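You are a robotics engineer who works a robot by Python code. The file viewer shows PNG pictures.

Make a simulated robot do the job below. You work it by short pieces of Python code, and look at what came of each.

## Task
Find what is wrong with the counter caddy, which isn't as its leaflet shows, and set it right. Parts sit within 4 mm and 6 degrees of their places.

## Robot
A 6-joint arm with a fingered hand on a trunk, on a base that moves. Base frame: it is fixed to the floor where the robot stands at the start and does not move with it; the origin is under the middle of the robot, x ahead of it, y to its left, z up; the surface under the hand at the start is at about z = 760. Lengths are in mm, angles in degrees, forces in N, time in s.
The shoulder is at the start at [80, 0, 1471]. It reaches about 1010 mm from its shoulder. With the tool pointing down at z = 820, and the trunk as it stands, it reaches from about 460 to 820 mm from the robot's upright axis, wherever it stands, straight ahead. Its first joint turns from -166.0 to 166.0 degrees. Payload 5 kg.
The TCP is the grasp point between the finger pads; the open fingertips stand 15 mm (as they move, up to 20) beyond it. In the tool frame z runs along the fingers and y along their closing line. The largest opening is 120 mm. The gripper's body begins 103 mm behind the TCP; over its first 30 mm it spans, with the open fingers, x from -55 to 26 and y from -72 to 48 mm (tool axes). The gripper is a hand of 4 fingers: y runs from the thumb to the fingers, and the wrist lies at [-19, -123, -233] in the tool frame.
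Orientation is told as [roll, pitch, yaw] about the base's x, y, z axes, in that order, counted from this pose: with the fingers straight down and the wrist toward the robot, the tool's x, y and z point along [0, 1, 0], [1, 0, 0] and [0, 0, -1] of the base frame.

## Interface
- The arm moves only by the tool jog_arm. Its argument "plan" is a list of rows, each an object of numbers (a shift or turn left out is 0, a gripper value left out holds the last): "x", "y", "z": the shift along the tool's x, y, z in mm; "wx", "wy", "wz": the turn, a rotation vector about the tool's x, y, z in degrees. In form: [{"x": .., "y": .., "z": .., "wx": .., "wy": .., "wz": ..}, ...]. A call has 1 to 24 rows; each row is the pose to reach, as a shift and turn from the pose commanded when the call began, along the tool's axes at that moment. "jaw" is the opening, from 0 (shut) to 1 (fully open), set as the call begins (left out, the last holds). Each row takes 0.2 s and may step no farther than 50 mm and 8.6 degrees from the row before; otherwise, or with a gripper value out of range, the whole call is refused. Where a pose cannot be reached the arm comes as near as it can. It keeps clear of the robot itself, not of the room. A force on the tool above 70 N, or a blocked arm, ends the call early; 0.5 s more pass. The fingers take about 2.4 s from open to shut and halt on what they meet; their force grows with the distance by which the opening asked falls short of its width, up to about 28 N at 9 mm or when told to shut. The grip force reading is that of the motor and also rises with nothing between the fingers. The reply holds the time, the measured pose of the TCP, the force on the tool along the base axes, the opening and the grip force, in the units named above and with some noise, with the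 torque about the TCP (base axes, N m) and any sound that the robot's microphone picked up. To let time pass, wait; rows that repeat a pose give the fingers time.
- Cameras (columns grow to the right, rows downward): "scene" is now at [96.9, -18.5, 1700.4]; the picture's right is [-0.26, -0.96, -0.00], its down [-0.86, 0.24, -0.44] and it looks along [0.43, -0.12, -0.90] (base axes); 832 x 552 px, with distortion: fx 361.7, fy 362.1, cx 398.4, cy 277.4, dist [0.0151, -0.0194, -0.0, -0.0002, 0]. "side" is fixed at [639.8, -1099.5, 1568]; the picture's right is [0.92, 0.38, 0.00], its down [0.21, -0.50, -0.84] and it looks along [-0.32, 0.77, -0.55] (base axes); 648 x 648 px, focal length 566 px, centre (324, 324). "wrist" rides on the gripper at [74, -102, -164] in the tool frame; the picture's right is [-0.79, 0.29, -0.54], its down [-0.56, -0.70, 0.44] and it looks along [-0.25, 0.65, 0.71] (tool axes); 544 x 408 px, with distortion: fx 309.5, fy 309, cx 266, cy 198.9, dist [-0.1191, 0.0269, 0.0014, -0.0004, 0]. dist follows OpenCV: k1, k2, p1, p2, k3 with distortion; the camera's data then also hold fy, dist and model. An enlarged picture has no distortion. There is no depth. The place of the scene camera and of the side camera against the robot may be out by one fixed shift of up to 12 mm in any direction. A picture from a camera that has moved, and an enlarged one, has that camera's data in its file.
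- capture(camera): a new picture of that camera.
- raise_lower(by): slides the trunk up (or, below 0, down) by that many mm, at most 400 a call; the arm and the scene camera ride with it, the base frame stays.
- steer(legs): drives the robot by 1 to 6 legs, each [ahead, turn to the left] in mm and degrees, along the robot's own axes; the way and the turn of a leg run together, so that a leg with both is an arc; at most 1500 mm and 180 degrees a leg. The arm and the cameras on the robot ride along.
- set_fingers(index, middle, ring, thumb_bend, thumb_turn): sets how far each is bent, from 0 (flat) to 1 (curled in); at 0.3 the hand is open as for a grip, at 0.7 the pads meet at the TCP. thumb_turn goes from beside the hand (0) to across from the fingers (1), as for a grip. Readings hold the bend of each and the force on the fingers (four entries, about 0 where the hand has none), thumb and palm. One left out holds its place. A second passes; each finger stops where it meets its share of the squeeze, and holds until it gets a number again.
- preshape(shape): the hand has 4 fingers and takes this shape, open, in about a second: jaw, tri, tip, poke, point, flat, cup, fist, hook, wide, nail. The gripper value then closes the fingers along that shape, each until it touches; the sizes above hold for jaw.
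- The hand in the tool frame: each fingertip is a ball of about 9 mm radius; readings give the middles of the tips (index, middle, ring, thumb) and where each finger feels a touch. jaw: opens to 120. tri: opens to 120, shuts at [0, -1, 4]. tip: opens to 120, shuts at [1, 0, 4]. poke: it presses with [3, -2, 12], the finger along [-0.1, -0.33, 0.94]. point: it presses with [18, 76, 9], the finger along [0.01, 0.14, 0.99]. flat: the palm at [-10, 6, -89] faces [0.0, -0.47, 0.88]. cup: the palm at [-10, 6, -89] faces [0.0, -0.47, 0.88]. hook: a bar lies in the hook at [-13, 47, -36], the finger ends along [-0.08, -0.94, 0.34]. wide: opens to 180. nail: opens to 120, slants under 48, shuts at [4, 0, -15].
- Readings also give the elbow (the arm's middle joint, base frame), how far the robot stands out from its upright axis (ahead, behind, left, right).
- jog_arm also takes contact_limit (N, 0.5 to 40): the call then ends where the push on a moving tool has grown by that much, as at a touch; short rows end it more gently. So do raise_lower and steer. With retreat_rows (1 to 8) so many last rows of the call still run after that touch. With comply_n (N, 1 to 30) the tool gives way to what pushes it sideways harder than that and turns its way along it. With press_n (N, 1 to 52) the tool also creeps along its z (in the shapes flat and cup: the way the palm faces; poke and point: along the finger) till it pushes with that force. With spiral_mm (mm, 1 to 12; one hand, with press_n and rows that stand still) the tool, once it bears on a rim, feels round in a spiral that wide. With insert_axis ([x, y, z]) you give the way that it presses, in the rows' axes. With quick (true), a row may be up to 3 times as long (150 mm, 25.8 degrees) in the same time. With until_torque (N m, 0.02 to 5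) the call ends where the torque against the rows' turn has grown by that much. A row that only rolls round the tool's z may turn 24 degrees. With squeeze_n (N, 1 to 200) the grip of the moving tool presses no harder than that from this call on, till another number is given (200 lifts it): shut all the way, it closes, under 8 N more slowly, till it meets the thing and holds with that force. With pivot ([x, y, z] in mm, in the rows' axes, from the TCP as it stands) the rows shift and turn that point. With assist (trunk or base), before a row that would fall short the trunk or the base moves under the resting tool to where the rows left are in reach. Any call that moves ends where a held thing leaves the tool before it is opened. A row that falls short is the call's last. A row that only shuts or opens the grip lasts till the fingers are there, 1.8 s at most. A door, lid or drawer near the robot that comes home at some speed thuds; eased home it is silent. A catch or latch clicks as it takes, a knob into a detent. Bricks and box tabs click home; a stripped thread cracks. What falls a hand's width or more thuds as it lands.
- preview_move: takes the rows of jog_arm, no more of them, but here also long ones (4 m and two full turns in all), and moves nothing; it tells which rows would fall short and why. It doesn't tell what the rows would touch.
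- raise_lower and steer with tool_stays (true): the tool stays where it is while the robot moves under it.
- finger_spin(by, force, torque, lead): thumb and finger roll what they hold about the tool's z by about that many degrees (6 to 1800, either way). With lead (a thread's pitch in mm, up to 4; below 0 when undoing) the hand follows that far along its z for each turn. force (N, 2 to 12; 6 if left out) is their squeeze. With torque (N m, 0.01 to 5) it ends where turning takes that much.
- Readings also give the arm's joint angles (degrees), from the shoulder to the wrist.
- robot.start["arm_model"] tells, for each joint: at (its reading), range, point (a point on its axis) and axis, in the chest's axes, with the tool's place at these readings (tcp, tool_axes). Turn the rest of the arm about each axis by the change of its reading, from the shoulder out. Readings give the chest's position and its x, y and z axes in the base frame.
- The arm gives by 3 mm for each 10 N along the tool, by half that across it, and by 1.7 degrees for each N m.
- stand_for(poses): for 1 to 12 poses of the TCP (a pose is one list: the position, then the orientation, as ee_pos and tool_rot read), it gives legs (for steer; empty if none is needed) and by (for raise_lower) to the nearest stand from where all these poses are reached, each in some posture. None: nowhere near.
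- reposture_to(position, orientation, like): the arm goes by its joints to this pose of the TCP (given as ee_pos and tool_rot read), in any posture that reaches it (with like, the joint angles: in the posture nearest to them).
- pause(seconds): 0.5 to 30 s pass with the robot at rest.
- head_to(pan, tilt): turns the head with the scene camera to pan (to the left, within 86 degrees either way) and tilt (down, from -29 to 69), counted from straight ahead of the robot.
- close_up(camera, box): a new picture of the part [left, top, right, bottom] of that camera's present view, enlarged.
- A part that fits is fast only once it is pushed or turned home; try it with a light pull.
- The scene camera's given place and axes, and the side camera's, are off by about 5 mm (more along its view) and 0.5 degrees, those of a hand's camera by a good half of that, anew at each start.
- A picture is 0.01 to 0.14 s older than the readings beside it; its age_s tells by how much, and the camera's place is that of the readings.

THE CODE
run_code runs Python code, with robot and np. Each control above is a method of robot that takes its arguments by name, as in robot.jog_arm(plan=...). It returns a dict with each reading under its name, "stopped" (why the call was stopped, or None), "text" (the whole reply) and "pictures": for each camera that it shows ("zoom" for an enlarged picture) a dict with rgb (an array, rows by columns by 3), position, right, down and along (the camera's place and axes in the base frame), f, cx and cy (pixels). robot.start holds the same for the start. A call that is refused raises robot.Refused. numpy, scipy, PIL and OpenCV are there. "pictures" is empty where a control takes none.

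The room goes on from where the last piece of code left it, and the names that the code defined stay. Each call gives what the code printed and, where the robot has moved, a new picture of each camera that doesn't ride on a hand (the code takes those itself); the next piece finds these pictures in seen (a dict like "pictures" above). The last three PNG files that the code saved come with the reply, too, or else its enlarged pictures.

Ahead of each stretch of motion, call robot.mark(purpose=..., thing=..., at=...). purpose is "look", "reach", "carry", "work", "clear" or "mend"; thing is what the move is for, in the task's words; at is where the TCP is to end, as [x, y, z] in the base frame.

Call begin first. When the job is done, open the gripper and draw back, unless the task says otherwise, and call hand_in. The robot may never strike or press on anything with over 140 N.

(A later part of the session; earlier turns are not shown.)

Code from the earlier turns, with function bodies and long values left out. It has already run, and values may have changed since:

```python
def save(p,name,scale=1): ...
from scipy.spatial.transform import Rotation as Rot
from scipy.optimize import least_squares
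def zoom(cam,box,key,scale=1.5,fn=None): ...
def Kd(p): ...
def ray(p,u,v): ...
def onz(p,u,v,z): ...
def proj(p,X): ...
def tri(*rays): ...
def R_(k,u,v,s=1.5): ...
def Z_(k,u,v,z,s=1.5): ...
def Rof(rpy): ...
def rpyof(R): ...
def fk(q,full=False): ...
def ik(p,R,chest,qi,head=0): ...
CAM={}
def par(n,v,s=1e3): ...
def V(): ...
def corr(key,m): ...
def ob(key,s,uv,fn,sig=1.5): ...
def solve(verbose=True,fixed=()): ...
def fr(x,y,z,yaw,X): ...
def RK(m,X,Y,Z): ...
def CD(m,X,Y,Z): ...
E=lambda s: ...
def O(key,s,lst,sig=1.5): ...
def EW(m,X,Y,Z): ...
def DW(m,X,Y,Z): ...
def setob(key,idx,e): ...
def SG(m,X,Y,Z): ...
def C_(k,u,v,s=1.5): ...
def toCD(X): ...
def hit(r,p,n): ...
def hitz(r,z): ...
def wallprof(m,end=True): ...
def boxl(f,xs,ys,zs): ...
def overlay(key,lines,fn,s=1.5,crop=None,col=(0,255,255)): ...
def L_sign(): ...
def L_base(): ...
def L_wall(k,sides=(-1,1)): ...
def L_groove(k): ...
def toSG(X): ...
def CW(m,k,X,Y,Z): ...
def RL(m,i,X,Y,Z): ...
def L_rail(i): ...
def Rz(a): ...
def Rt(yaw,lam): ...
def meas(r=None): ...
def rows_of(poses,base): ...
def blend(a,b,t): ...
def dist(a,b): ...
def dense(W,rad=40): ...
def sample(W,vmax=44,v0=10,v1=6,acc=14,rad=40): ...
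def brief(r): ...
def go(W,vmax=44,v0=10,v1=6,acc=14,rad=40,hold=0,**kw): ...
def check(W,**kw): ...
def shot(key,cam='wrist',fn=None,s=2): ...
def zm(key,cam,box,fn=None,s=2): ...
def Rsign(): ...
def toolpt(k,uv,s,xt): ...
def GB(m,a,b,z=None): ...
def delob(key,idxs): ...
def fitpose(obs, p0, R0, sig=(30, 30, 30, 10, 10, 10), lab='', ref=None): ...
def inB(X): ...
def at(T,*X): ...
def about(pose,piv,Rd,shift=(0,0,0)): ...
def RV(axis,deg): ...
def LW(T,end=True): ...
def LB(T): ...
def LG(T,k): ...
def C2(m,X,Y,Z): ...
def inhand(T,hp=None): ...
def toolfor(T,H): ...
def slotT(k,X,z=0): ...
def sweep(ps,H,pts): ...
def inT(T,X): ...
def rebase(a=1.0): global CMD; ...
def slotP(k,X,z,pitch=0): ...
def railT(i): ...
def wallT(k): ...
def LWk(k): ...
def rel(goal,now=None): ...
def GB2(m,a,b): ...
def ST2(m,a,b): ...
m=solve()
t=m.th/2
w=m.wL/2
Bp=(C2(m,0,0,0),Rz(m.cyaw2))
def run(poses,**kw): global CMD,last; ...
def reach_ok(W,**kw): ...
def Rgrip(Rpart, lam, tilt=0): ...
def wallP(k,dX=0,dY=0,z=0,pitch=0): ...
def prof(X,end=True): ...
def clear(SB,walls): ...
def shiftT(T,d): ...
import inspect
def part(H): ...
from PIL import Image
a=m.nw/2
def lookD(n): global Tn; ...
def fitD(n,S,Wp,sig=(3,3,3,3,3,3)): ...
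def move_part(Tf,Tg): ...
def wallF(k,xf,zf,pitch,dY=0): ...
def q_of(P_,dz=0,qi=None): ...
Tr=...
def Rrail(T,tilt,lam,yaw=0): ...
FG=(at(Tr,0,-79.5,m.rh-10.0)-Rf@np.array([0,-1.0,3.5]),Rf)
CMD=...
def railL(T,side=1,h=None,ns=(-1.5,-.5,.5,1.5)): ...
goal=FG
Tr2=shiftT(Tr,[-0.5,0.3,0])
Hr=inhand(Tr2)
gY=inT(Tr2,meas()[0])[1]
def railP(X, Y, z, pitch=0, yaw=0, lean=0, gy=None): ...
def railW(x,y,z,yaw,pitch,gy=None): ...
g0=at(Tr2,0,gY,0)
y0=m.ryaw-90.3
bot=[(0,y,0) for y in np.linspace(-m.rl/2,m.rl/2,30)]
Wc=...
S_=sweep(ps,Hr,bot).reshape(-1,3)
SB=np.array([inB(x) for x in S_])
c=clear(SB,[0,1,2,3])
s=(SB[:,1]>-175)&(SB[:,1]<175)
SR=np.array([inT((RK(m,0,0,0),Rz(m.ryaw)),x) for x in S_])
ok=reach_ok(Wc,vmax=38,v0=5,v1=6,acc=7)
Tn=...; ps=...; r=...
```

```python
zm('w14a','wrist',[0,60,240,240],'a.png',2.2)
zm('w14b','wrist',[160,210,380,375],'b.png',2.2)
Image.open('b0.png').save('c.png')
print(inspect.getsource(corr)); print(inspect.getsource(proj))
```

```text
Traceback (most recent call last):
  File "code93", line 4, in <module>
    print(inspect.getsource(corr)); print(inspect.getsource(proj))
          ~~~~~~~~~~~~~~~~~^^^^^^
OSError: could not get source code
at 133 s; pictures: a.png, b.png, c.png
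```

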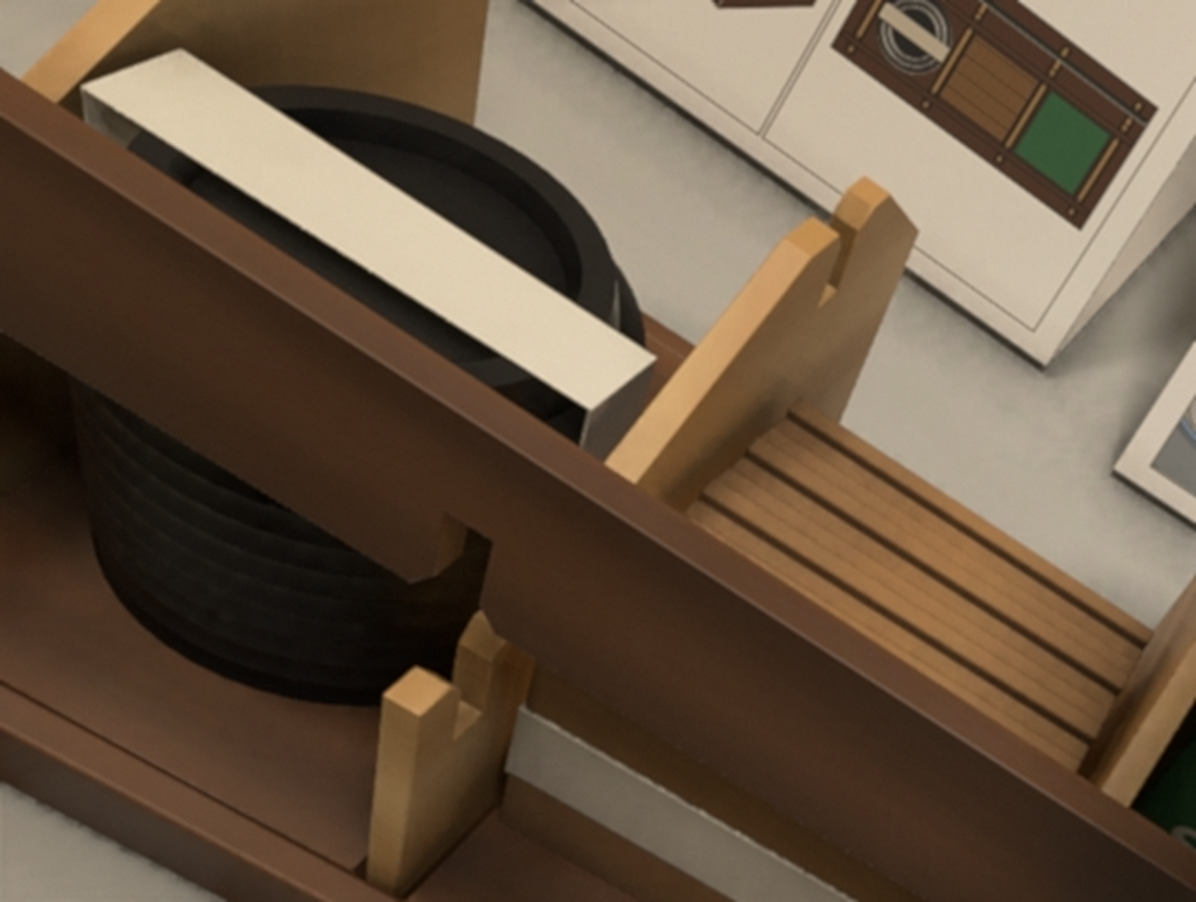

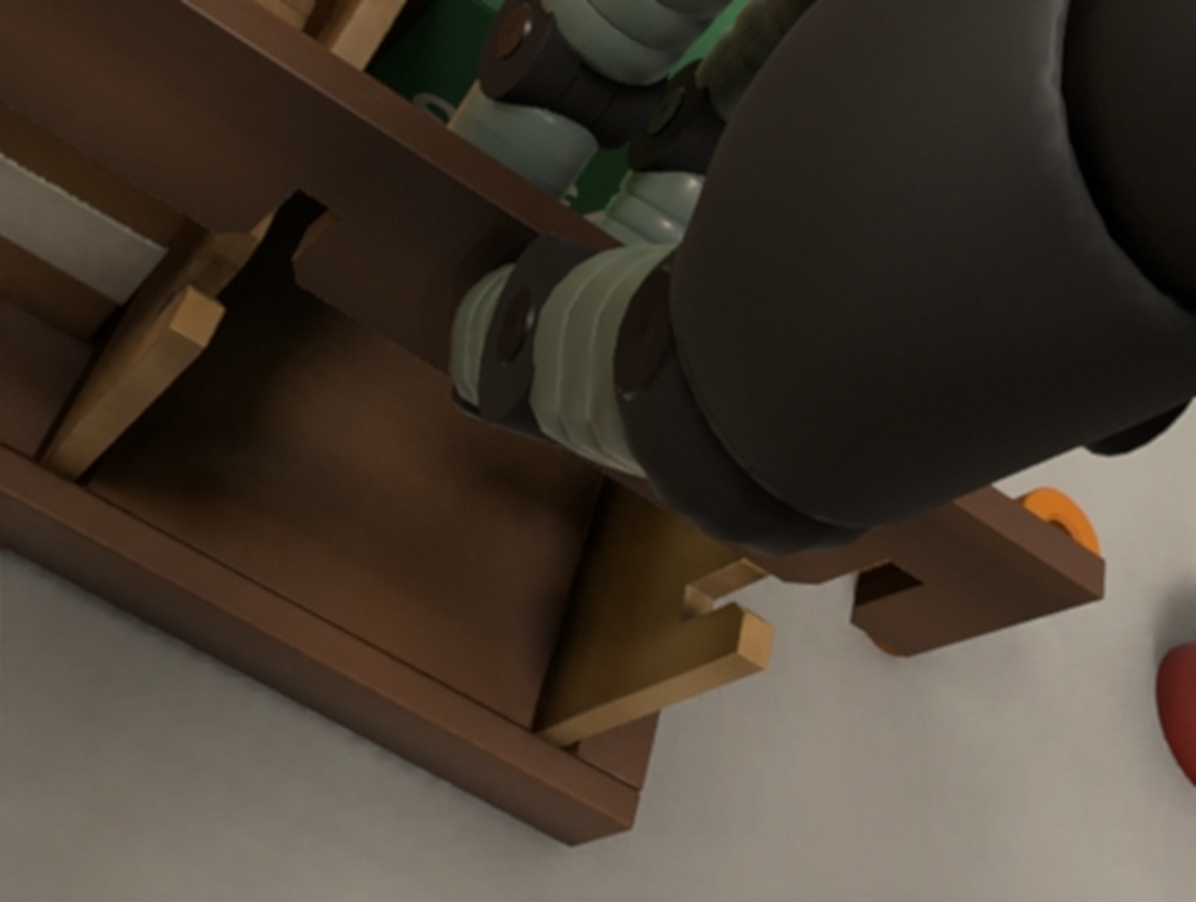

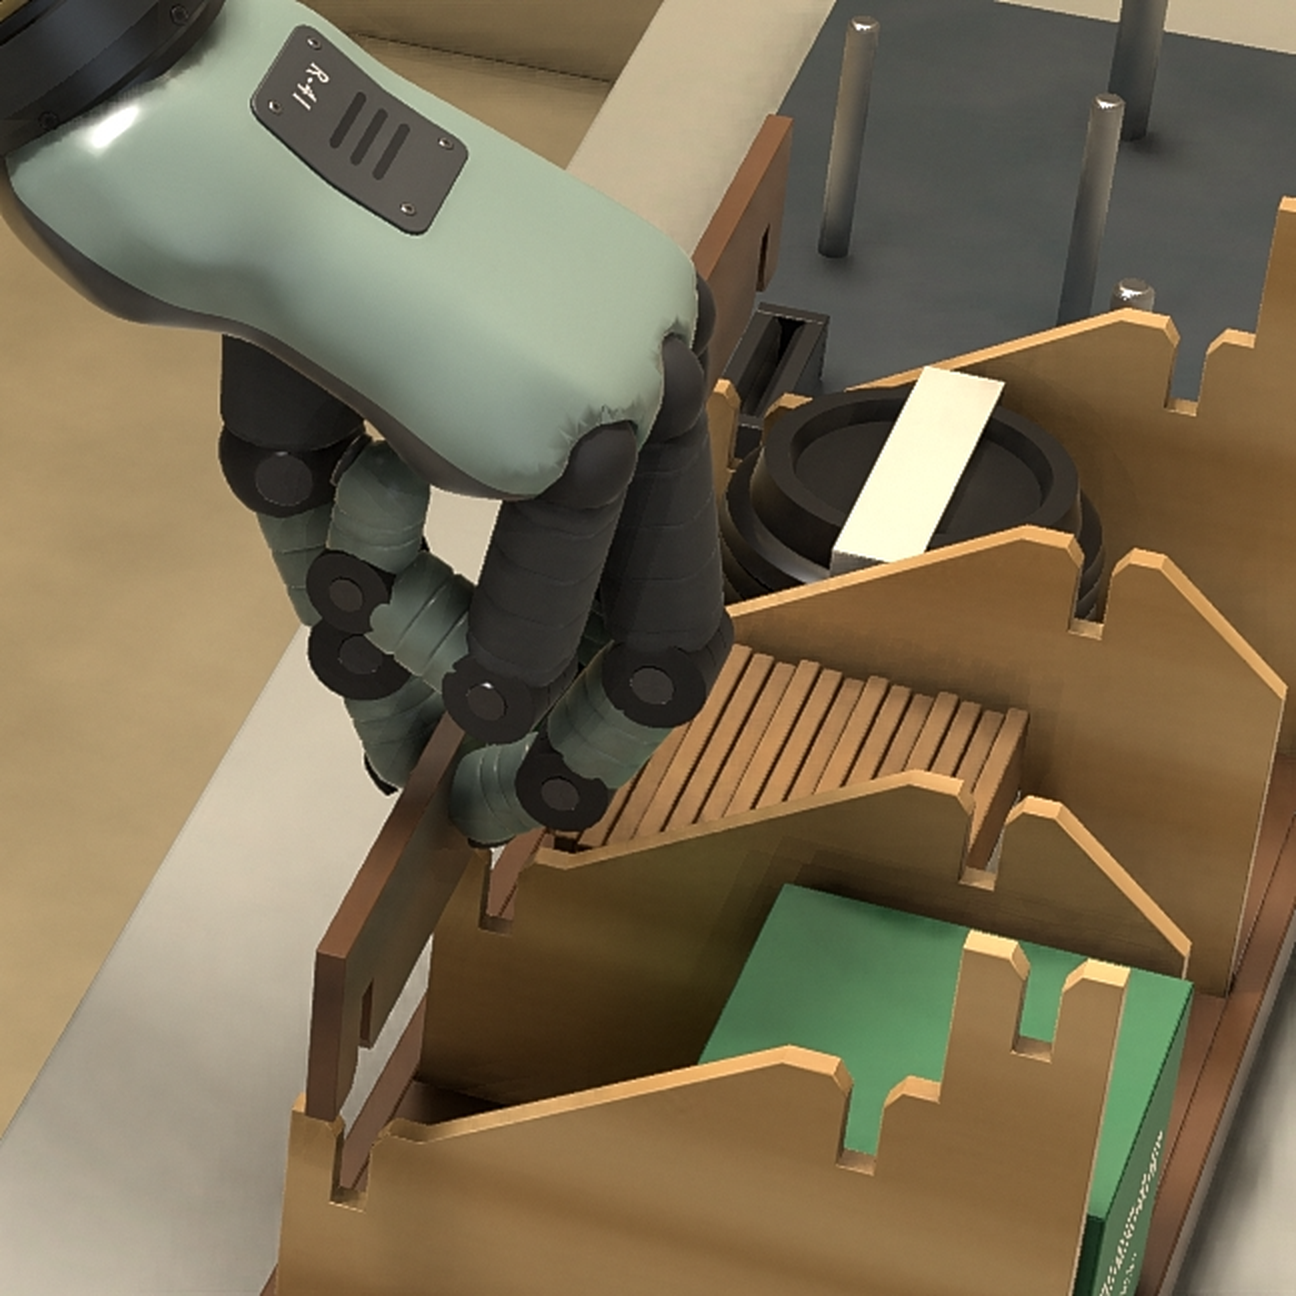

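```python
def WK(k,x,y,z): return at(wallT(k),x,y,z)
def fitj(refs,obs,T0_,sig=(6,6,6,3,4,3),cs=dict(wrist=(2.5,0.5),scene=(2,0.25),side=(0.7,0.03)),verbose=True):
    keys=set(o[0] for o in refs+obs); Q={k:corr(k,m) for k in keys}
    cams=sorted(set(CAM[k] for k in keys))
    SC=dict(wrist=2.2,side=2,scene=2); SG_=dict(wrist=3,side=1.5,scene=2)
    def pr(k,X,x):
        i=6+6*cams.index(CAM[k]); c=np.array(Q[k]['position'],float)
        Xc=c+Rot.from_rotvec(np.radians(x[i+3:i+6])).apply(X-c)+x[i:i+3]
        return (proj(Q[k],Xc)[0]+.5)*SC[CAM[k]]-.5
    def pose(x): return np.array(T0_[0])+x[:3],Rot.from_rotvec(np.radians(x[3:6])).as_matrix()@T0_[1]
    pri=np.r_[sig,np.concatenate([[cs[c][0]]*3+[cs[c][1]]*3 for c in cams])]
    def res(x):
        p,R=pose(x); out=[]
        for o in refs: out.append((pr(o[0],np.array(o[2],float),x)-o[1])/(o[3] if len(o)>3 else SG_[CAM[o[0]]]))
        for o in obs: out.append((pr(o[0],p+R@np.array(o[2],float),x)-o[1])/(o[3] if len(o)>3 else SG_[CAM[o[0]]]))
        return np.r_[np.concatenate(out),x/pri]
    s=least_squares(res,np.zeros(len(pri)),loss='soft_l1',f_scale=2); x=s.x
    r=np.linalg.norm(res(x)[:-len(pri)].reshape(-1,2),axis=1)
    T=pose(x)
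    if verbose:
        print('ref res',r[:len(refs)].round(1).tolist()); print('obs res',r[len(refs):].round(1).tolist())
        print('sd',np.sqrt(np.diag(np.linalg.pinv(s.jac.T@s.jac)))[:6].round(2).tolist())
    return T
def showrail(T,X0,z0,ns=(-1.5,-.5,.5,1.5)):
    e=Rot.from_matrix(Bp[1].T@T[1]).as_euler('yxz',degrees=True)
    print('lean %.2f pitch %.2f yaw %.2f'%tuple(e))
    for n in ns:
        print(' k=%d'%(1.5-n),'notch mouth',(inB(at(T,0,n*m.sp,0))-[X0,n*m.sp,z0]).round(1),'ceiling',(inB(at(T,0,n*m.sp,19.7))-[X0,n*m.sp,z0+19.7]).round(1))
nf=m.h1-m.nd; L2=m.rl/2; sp=m.sp; rn=19.7
refs=[('w14a',(384,696),WK(1,-w,t,m.h1)),('w14a',(415,717),WK(1,-w,-t,m.h1)),('w14a',(917,231),WK(1,w,-t,m.hb)),('w14a',(866,177),WK(1,m.xt,t,m.h2)),('w14a',(888,194),WK(1,m.xt,-t,m.h2)),
('w14a',(452,741),WK(1,m.n1-a,-t,nf)),('w14a',(481,714),WK(1,m.n1+a,-t,nf)),
('w14b',(169,327),WK(2,-w,t,m.h1)),('w14b',(203,349),WK(2,-w,-t,m.h1)),('w14b',(736,652),WK(3,-w,t,m.h1)),('w14b',(765,671),WK(3,-w,-t,m.h1)),('w14b',(682,620),WK(3,m.n1-a,t,nf)),('w14b',(686,585),WK(3,m.n1+a,t,nf)),
('w14b',(632,826),at(Bp,-m.bD/2,-m.bL/2,m.bH)),('w14b',(571,846),at(Bp,-m.bD/2,-m.bL/2,0)),
('s14',(291,1109),WK(3,-w,-t,m.h1)),('s14',(330,1201),WK(3,m.n1-a,-t,nf)),('s14',(364,1209),WK(3,m.n1+a,-t,nf)),('s14',(479,926),WK(2,m.n1-a,-t,nf)),('s14',(511,933),WK(2,m.n1+a,-t,nf)),
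('s14',(1070,632),WK(1,m.n2-a,-t,m.h2-m.nd)),('s14',(1102,638),WK(1,m.n2+a,-t,m.h2-m.nd)),('s14',(1167,410),WK(0,m.n2-a,-t,m.h2-m.nd)),('s14',(1196,416),WK(0,m.n2+a,-t,m.h2-m.nd)),
('c14',(66,238),WK(0,w,t,m.h3)),('c14',(91,233),WK(0,w,-t,m.h3)),('c14',(1364,92),WK(3,m.xt,t,m.h3)),('c14',(1391,87),WK(3,m.xt,-t,m.h3)),('c14',(549,298),WK(1,w,t,m.hb)),('c14',(573,294),WK(1,w,-t,m.hb)),
('c14',(947,222),WK(2,w,t,m.hb)),('c14',(970,218),WK(2,w,-t,m.hb)),('c14',(1070,777),WK(2,-w,t,m.h1)),('c14',(1094,773),WK(2,-w,-t,m.h1))]
obs=[('w14a',(447,511),(-t,.5*sp+a,rn)),('w14a',(492,541),(-t,.5*sp-a,rn)),('w14b',(299,188),(-t,-.5*sp+a,rn)),('w14b',(342,216),(-t,-.5*sp-a,rn)),('w14b',(890,561),(-t,-1.5*sp+a,rn)),('w14b',(924,583),(-t,-1.5*sp-a,rn)),
('w14b',(1103,598),(-t,-L2,m.rh)),('w14b',(1104,561),(t,-L2,m.rh)),('w14b',(908,656),(-t,-L2,0)),
('s14',(316,952),(-t,-L2,m.rh)),('s14',(343,958),(t,-L2,m.rh)),('s14',(306,1114),(-t,-L2,0)),('s14',(333,1121),(t,-L2,0)),('s14',(768,114),(-t,L2,m.rh)),('s14',(792,120),(t,L2,m.rh)),('s14',(777,258),(t,L2,0),3),
('c14',(75,832),(-t,L2,m.rh)),('c14',(72,809),(t,L2,m.rh)),('c14',(119,895),(-t,L2,0),3),('c14',(626,764),(-t,.5*sp+a,rn),3),('c14',(657,760),(-t,.5*sp-a,rn),3),('c14',(1060,682),(-t,-.5*sp+a,rn),3),('c14',(1090,677),(-t,-.5*sp-a,rn),3)]
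Tf=fitj(refs,obs,Tn)
showrail(Tn,m.n1,43.7); showrail(Tf,m.n1,43.7)
```

```text
ref res [0.1, 1.5, 0.4, 0.9, 0.6, 0.4, 0.3, 0.1, 0.7, 0.3, 0.9, 1.7, 0.5, 1.1, 0.8, 0.8, 0.8, 1.0, 1.6, 2.2, 1.5, 0.8, 1.6, 0.8, 0.4, 0.5, 2.3, 1.1, 0.4, 0.7, 0.7, 1.1, 0.9, 1.4]
obs res [1.4, 0.8, 0.4, 0.2, 0.9, 0.7, 0.4, 0.4, 0.5, 1.2, 0.4, 0.7, 0.7, 0.6, 1.7, 2.7, 0.4, 0.7, 2.7, 1.1, 1.0, 1.3, 1.2]
sd [0.22, 0.18, 0.21, 0.07, 0.35, 0.06]
lean -0.20 pitch 3.57 yaw -0.28
 k=3 notch mouth [-5.1  1.9 50.2] ceiling [-5.2  0.7 50.1]
 k=2 notch mouth [-4.6  1.7 56.4] ceiling [-4.7  0.5 56.3]
 k=1 notch mouth [-4.1  1.5 62.6] ceiling [-4.2  0.3 62.5]
 k=0 notch mouth [-3.7  1.3 68.8] ceiling [-3.7  0.1 68.8]
lean -1.05 pitch 2.17 yaw 0.27
 k=3 notch mouth [-3.  -1.4 52.4] ceiling [-3.3 -2.1 52.4]
 k=2 notch mouth [-3.5 -1.4 56.2] ceiling [-3.8 -2.2 56.2]
 k=1 notch mouth [-3.9 -1.5 60. ] ceiling [-4.3 -2.3 60. ]
 k=0 notch mouth [-4.4 -1.6 63.8] ceiling [-4.8 -2.3 63.7]
at 133 s; pictures: none, as the robot has not moved
```

```python
g1=move_part(Tf,railP(m.n1,0.2,43.7+43,1.6)); g2=move_part(Tf,railP(m.n1,0.2,43.7+25.5,1.2))
print(reach_ok([g1,g2,move_part(Tf,railP(m.n1,0,43.7,0))]), rpyof(g2[1]))
r=go([g1+(5,),g2],vmax=10,v0=6,v1=3,acc=3,contact_limit=3)
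Tn=railP(m.n1,0.2,43.7+25.5,1.2)
def lookR(n,T,wb1=[0,60,240,240],wb2=[160,210,380,375],sb=[375,265,495,385]):
    zm('w%da'%n,'wrist',wb1,'a.png',2.2)
    zm('w%db'%n,'wrist',wb2,'b.png',2.2)
    zm('s%d'%n,'side',sb,'c.png',2)
lookR(15,Tn)
print(r['text'])
```

```text
4 rows: every row is in reach
True [ 2.5 -3.1 -1.3]
t 134.3 stop None p [ 439.2 -102.7  863.5] err [-0.8  0.3 -0.5] [0.13, -0.07, -0.01] F [0.2, 0.0, 0.8] M [-0.01, -0.01, 0.0] open 1.3 grip 26.1 ff [13.6, 12.8, 0.0, 0.1, 26.4, 0.0] chest [0.3, -0.5, 1330.9] {}
time: 134.3
ee_pos: [439.2, -102.7, 863.5]
tool_rot: [2.6, -3.2, -1.3]
wrist_force: [0.2, 0.0, 0.8]
moment: [-0.01, -0.01, 0.0]
opening: 1.3
grasp_force: 26.1
shape: tri
bend: [0.7, 0.7, 1.0, 0.7, 1.0]
finger forces: [13.6, 12.8, 0.0, 0.1, 26.4, 0.0]
fingertips: [[12.6, 9.3, 4.5], [-11.9, 9.0, 5.5], [-32.7, -4.9, -78.3], [-1.2, -8.4, 3.4]]
touch: [[12.7, 3.0, 3.3], [-12.8, 3.2, 3.5], -, [-1.3, -2.5, 3.8]]
joint angles: [30.0, -11.5, 0.0, 136.5, 20.0, -89.3, -21.7]
elbow: [44.2, 19.8, 926.4]
joints allow a turn about the tool's z of: [80.0, -50.0]
trunk travel left (down, up): [-610.0, 230.0]
robot x, y, heading: [-4.5, 0.4, 0.3]
stands out: [496.0, 296.0, 338.0, 338.0]
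chest position: [0.3, -0.5, 1330.9]
chest axes: [[1.0, 0.0, 0.0], [0.0, 1.0, 0.0], [0.0, 0.0, 1.0]]
head pan, tilt: [-15.4, 63.6]
at 134 s; pictures: scene, side, a.png, b.png, c.png
```

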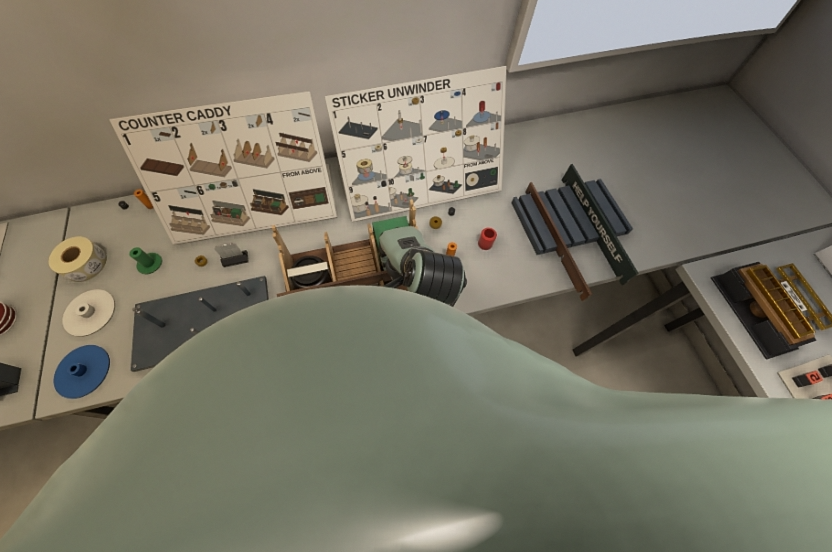

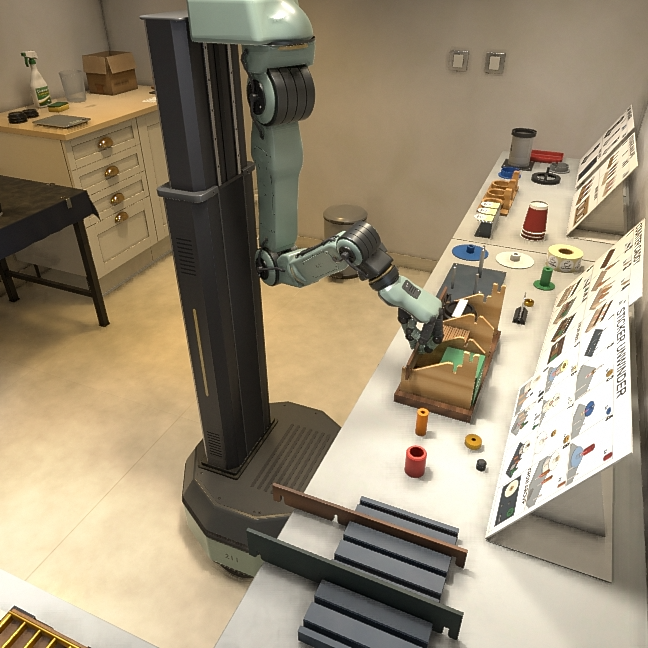

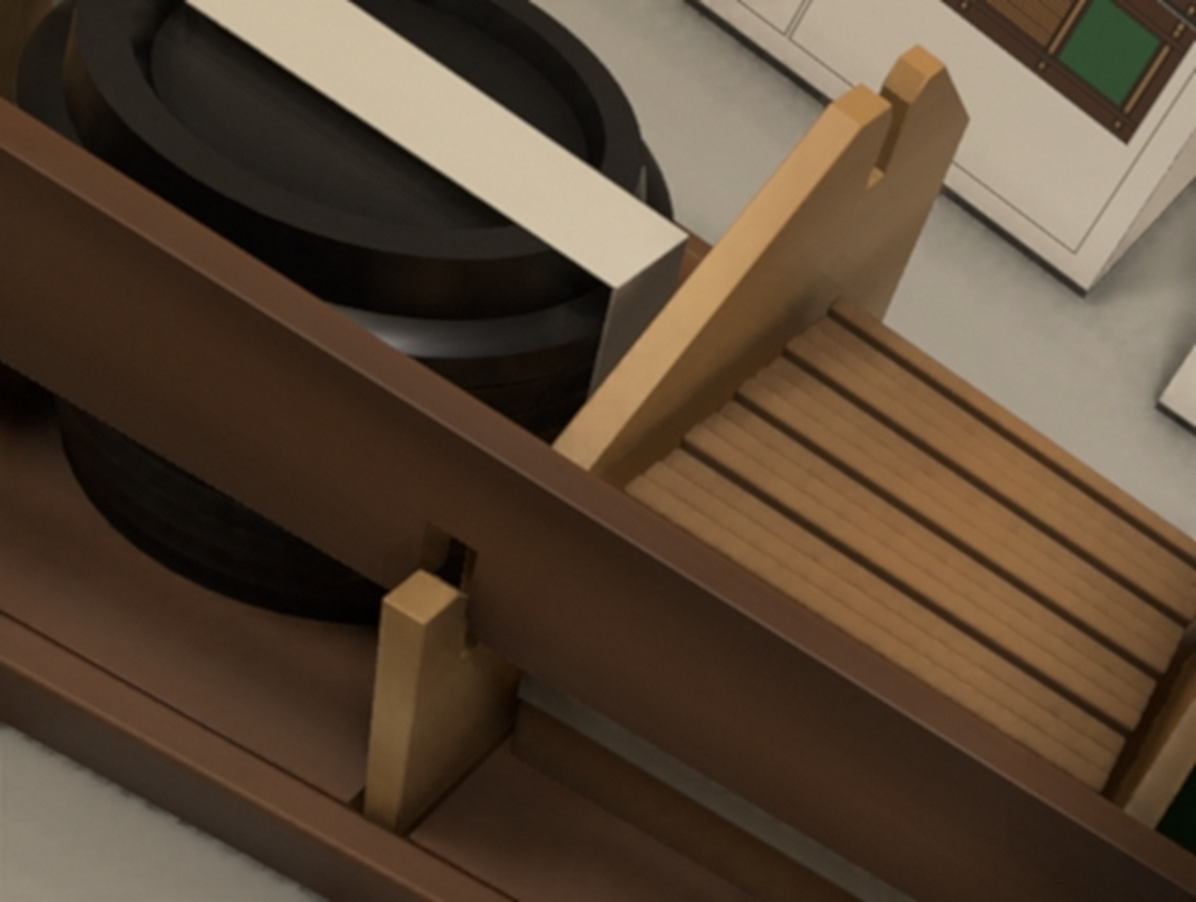

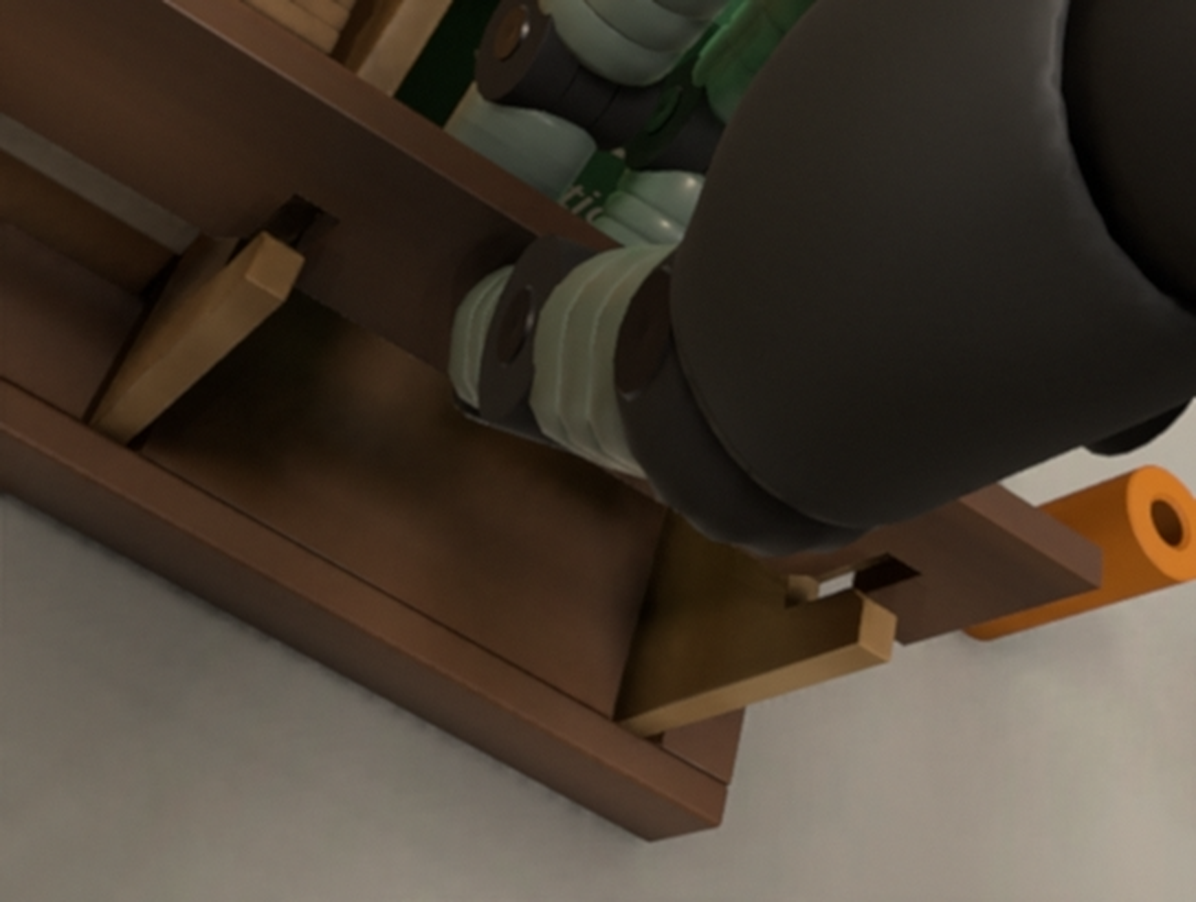

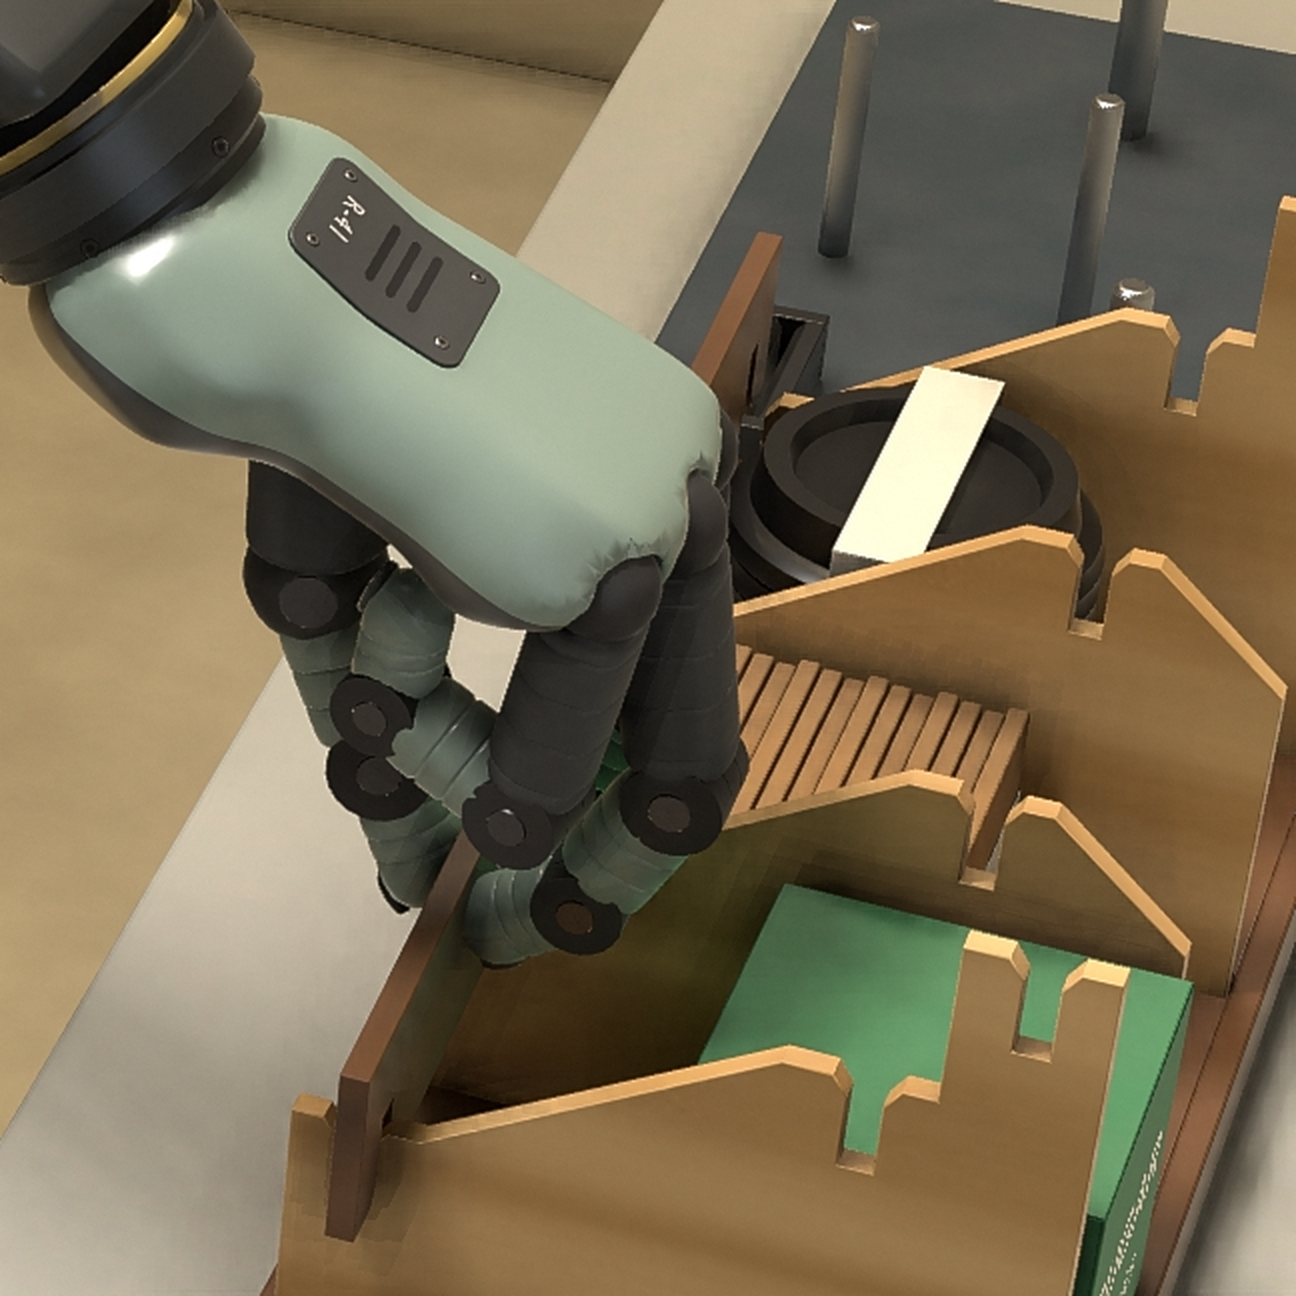

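```python
srefs=lambda s:[(s,(291,1109),WK(3,-w,-t,m.h1)),(s,(1070,632),WK(1,m.n2-a,-t,m.h2-m.nd)),(s,(1102,638),WK(1,m.n2+a,-t,m.h2-m.nd)),(s,(1167,410),WK(0,m.n2-a,-t,m.h2-m.nd)),(s,(1196,416),WK(0,m.n2+a,-t,m.h2-m.nd)),
 ('s14',(330,1201),WK(3,m.n1-a,-t,nf)),('s14',(364,1209),WK(3,m.n1+a,-t,nf)),('s14',(479,926),WK(2,m.n1-a,-t,nf)),('s14',(511,933),WK(2,m.n1+a,-t,nf))]
refs=[('w15a',(383,601),WK(1,-w,t,m.h1)),('w15a',(426,622),WK(1,-w,-t,m.h1)),('w15a',(968,119),WK(1,w,-t,m.hb)),('w15a',(918,44),WK(1,m.xt,t,m.h2)),('w15a',(944,64),WK(1,m.xt,-t,m.h2)),
('w15b',(244,275),WK(2,-w,t,m.h1)),('w15b',(284,300),WK(2,-w,-t,m.h1)),('w15b',(858,643),WK(3,-w,t,m.h1)),('w15b',(890,660),WK(3,-w,-t,m.h1)),('w15b',(786,606),WK(3,m.n1-a,t,nf)),('w15b',(788,575),WK(3,m.n1+a,t,nf)),
('w15b',(720,823),at(Bp,-m.bD/2,-m.bL/2,m.bH)),('w15b',(651,841),at(Bp,-m.bD/2,-m.bL/2,0))]+srefs('s15')
obs=[('w15a',(431,520),(-t,.5*sp+a,rn)),('w15a',(478,550),(-t,.5*sp-a,rn)),('w15b',(296,194),(-t,-.5*sp+a,rn)),('w15b',(339,221),(-t,-.5*sp-a,rn)),('w15b',(887,552),(-t,-1.5*sp+a,rn)),('w15b',(921,573),(-t,-1.5*sp-a,rn)),
('w15b',(1100,587),(-t,-L2,m.rh)),('w15b',(1101,548),(t,-L2,m.rh)),('w15b',(906,645),(-t,-L2,0)),
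('s15',(341,1076),(-t,-L2,m.rh)),('s15',(368,1082),(t,-L2,m.rh)),('s15',(326,1234),(-t,-L2,0)),('s15',(353,1241),(t,-L2,0)),('s15',(759,233),(-t,L2,m.rh)),('s15',(783,237),(t,L2,m.rh))]
Tf=fitj(refs,obs,Tn)
showrail(Tf,m.n1,43.7)
zm('s15z','side',[435,280,465,310],'a.png',1.5)
zm('c15z','scene',[268,262,358,322],'b.png',1.5)
overlay('s15z',LWk(0)+railL(Tf,1),'c.png',2)
```

```text
ref res [0.5, 0.9, 0.4, 0.4, 0.3, 0.8, 0.3, 0.4, 0.2, 0.9, 3.2, 0.8, 1.2, 0.9, 1.4, 0.6, 1.5, 0.9, 0.9, 0.9, 1.5, 2.1]
obs res [0.5, 0.4, 0.8, 0.8, 0.5, 0.5, 0.3, 0.5, 0.3, 0.9, 0.7, 0.7, 0.5, 0.4, 0.2]
sd [0.24, 0.17, 0.2, 0.06, 0.38, 0.06]
lean 0.40 pitch 1.57 yaw 1.26
 k=3 notch mouth [ 2.2  0.6 23.6] ceiling [ 2.3  0.  23.6]
 k=2 notch mouth [-0.   0.5 26.4] ceiling [ 0.1 -0.  26.4]
 k=1 notch mouth [-2.2  0.4 29.1] ceiling [-2.  -0.1 29.1]
 k=0 notch mouth [-4.4  0.4 31.8] ceiling [-4.2 -0.2 31.8]
at 134 s; pictures: a.png, b.png, c.png
```

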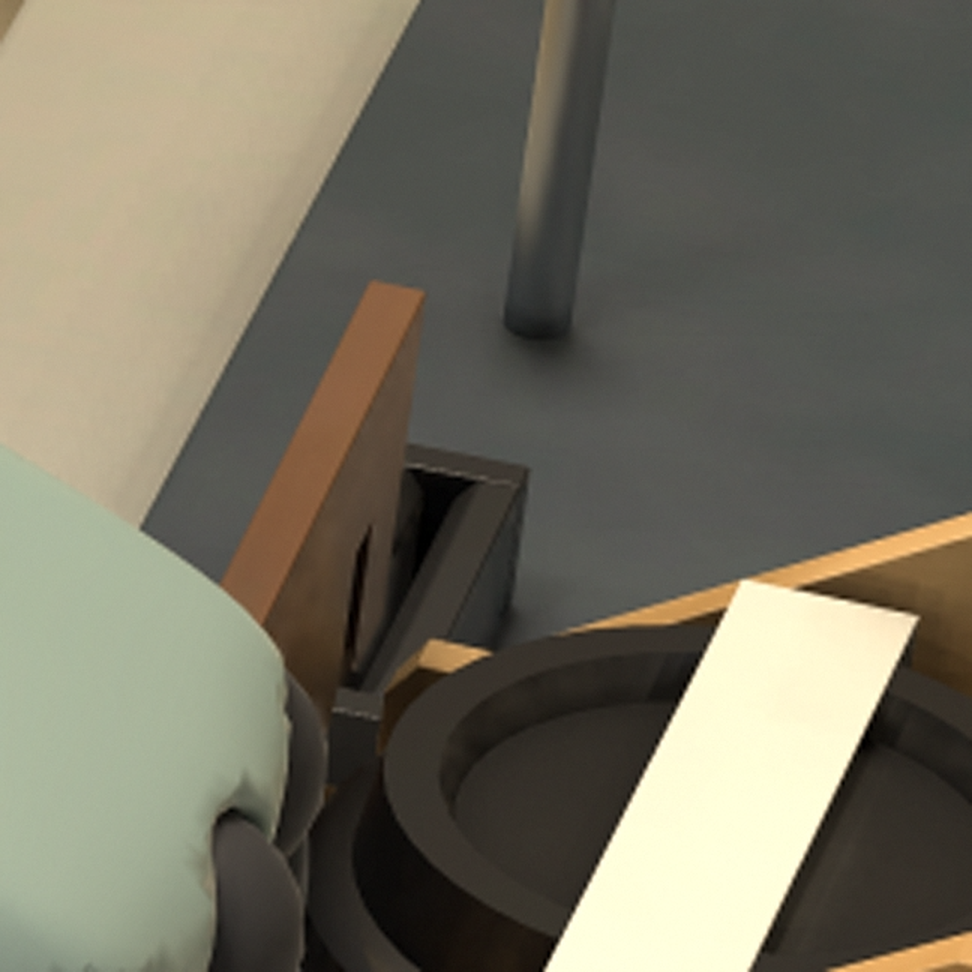

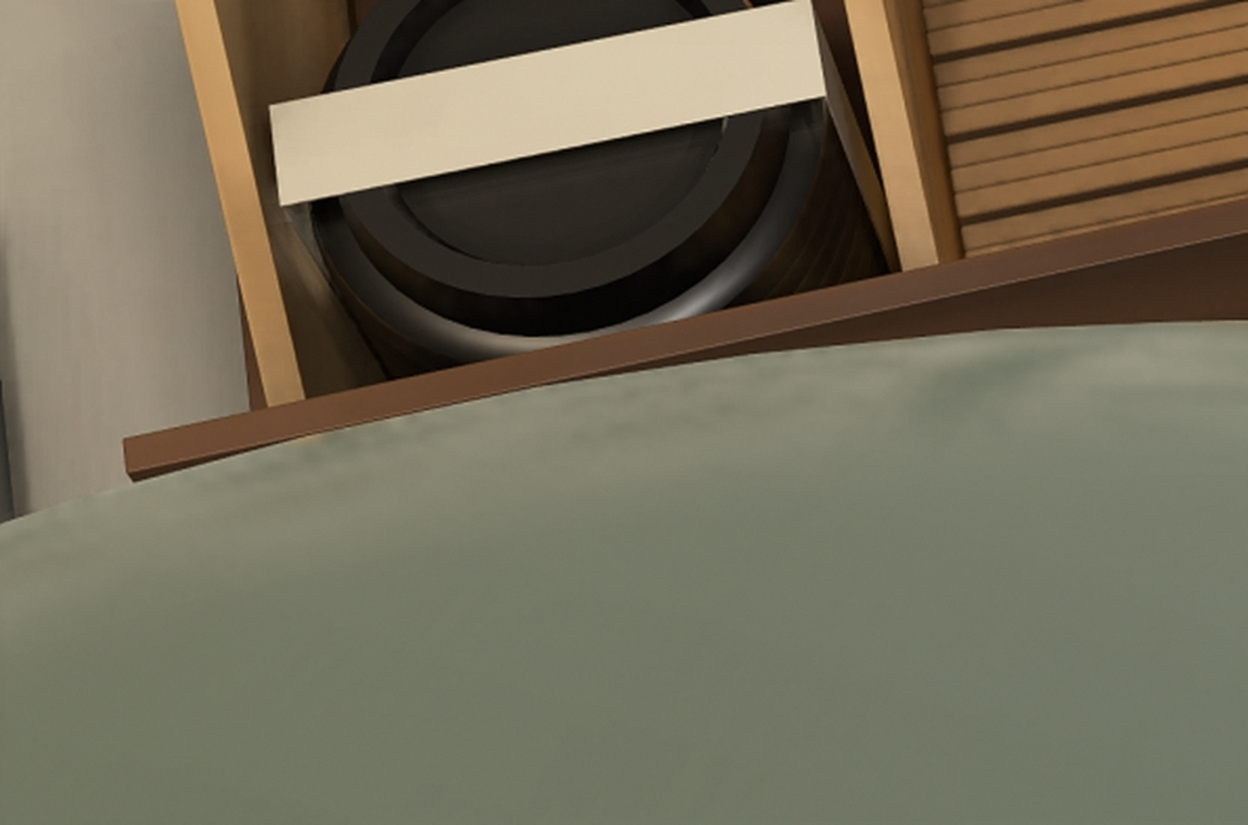

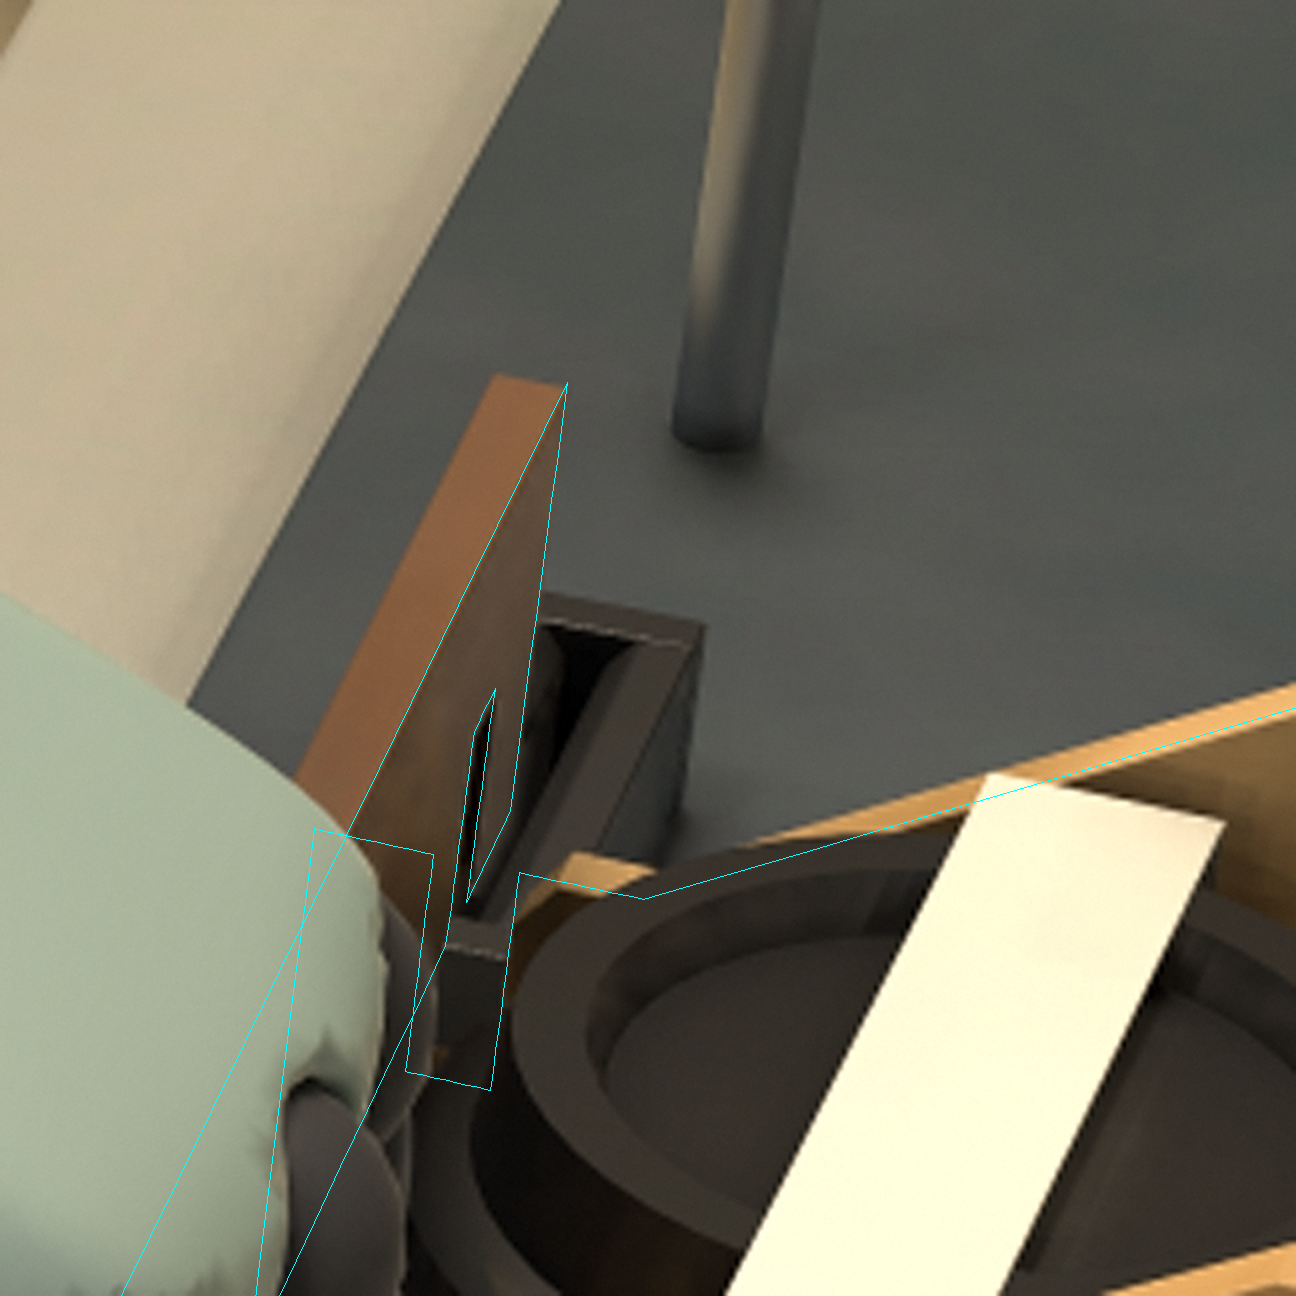

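```python
Tn=railP(m.n1,0.2,43.7+22.5,1.2,-0.1)
g1=move_part(Tf,Tn)
r=run([blend(tuple(CMD),g1,0.6),g1,g1])
lookR(16,Tn)
print(r['fingertips'])
```

```text
t 135.1 stop None p [ 438.  -101.1  860.2] err [-1.   1.9 -0.8] [-0.2, -0.05, -0.09] F [0.4, 0.2, -0.6] M [-0.01, -0.04, 0.02] open 1.3 grip 25.9 ff [13.6, 12.8, 0.1, 0.0, 26.5, 0.0] chest [0.3, -0.4, 1330.9] {}
[[12.6, 9.3, 4.5], [-11.9, 9.0, 5.5], [-32.7, -4.9, -78.3], [-1.2, -8.4, 3.4]]
at 135 s; pictures: scene, side, a.png, b.png, c.png
```

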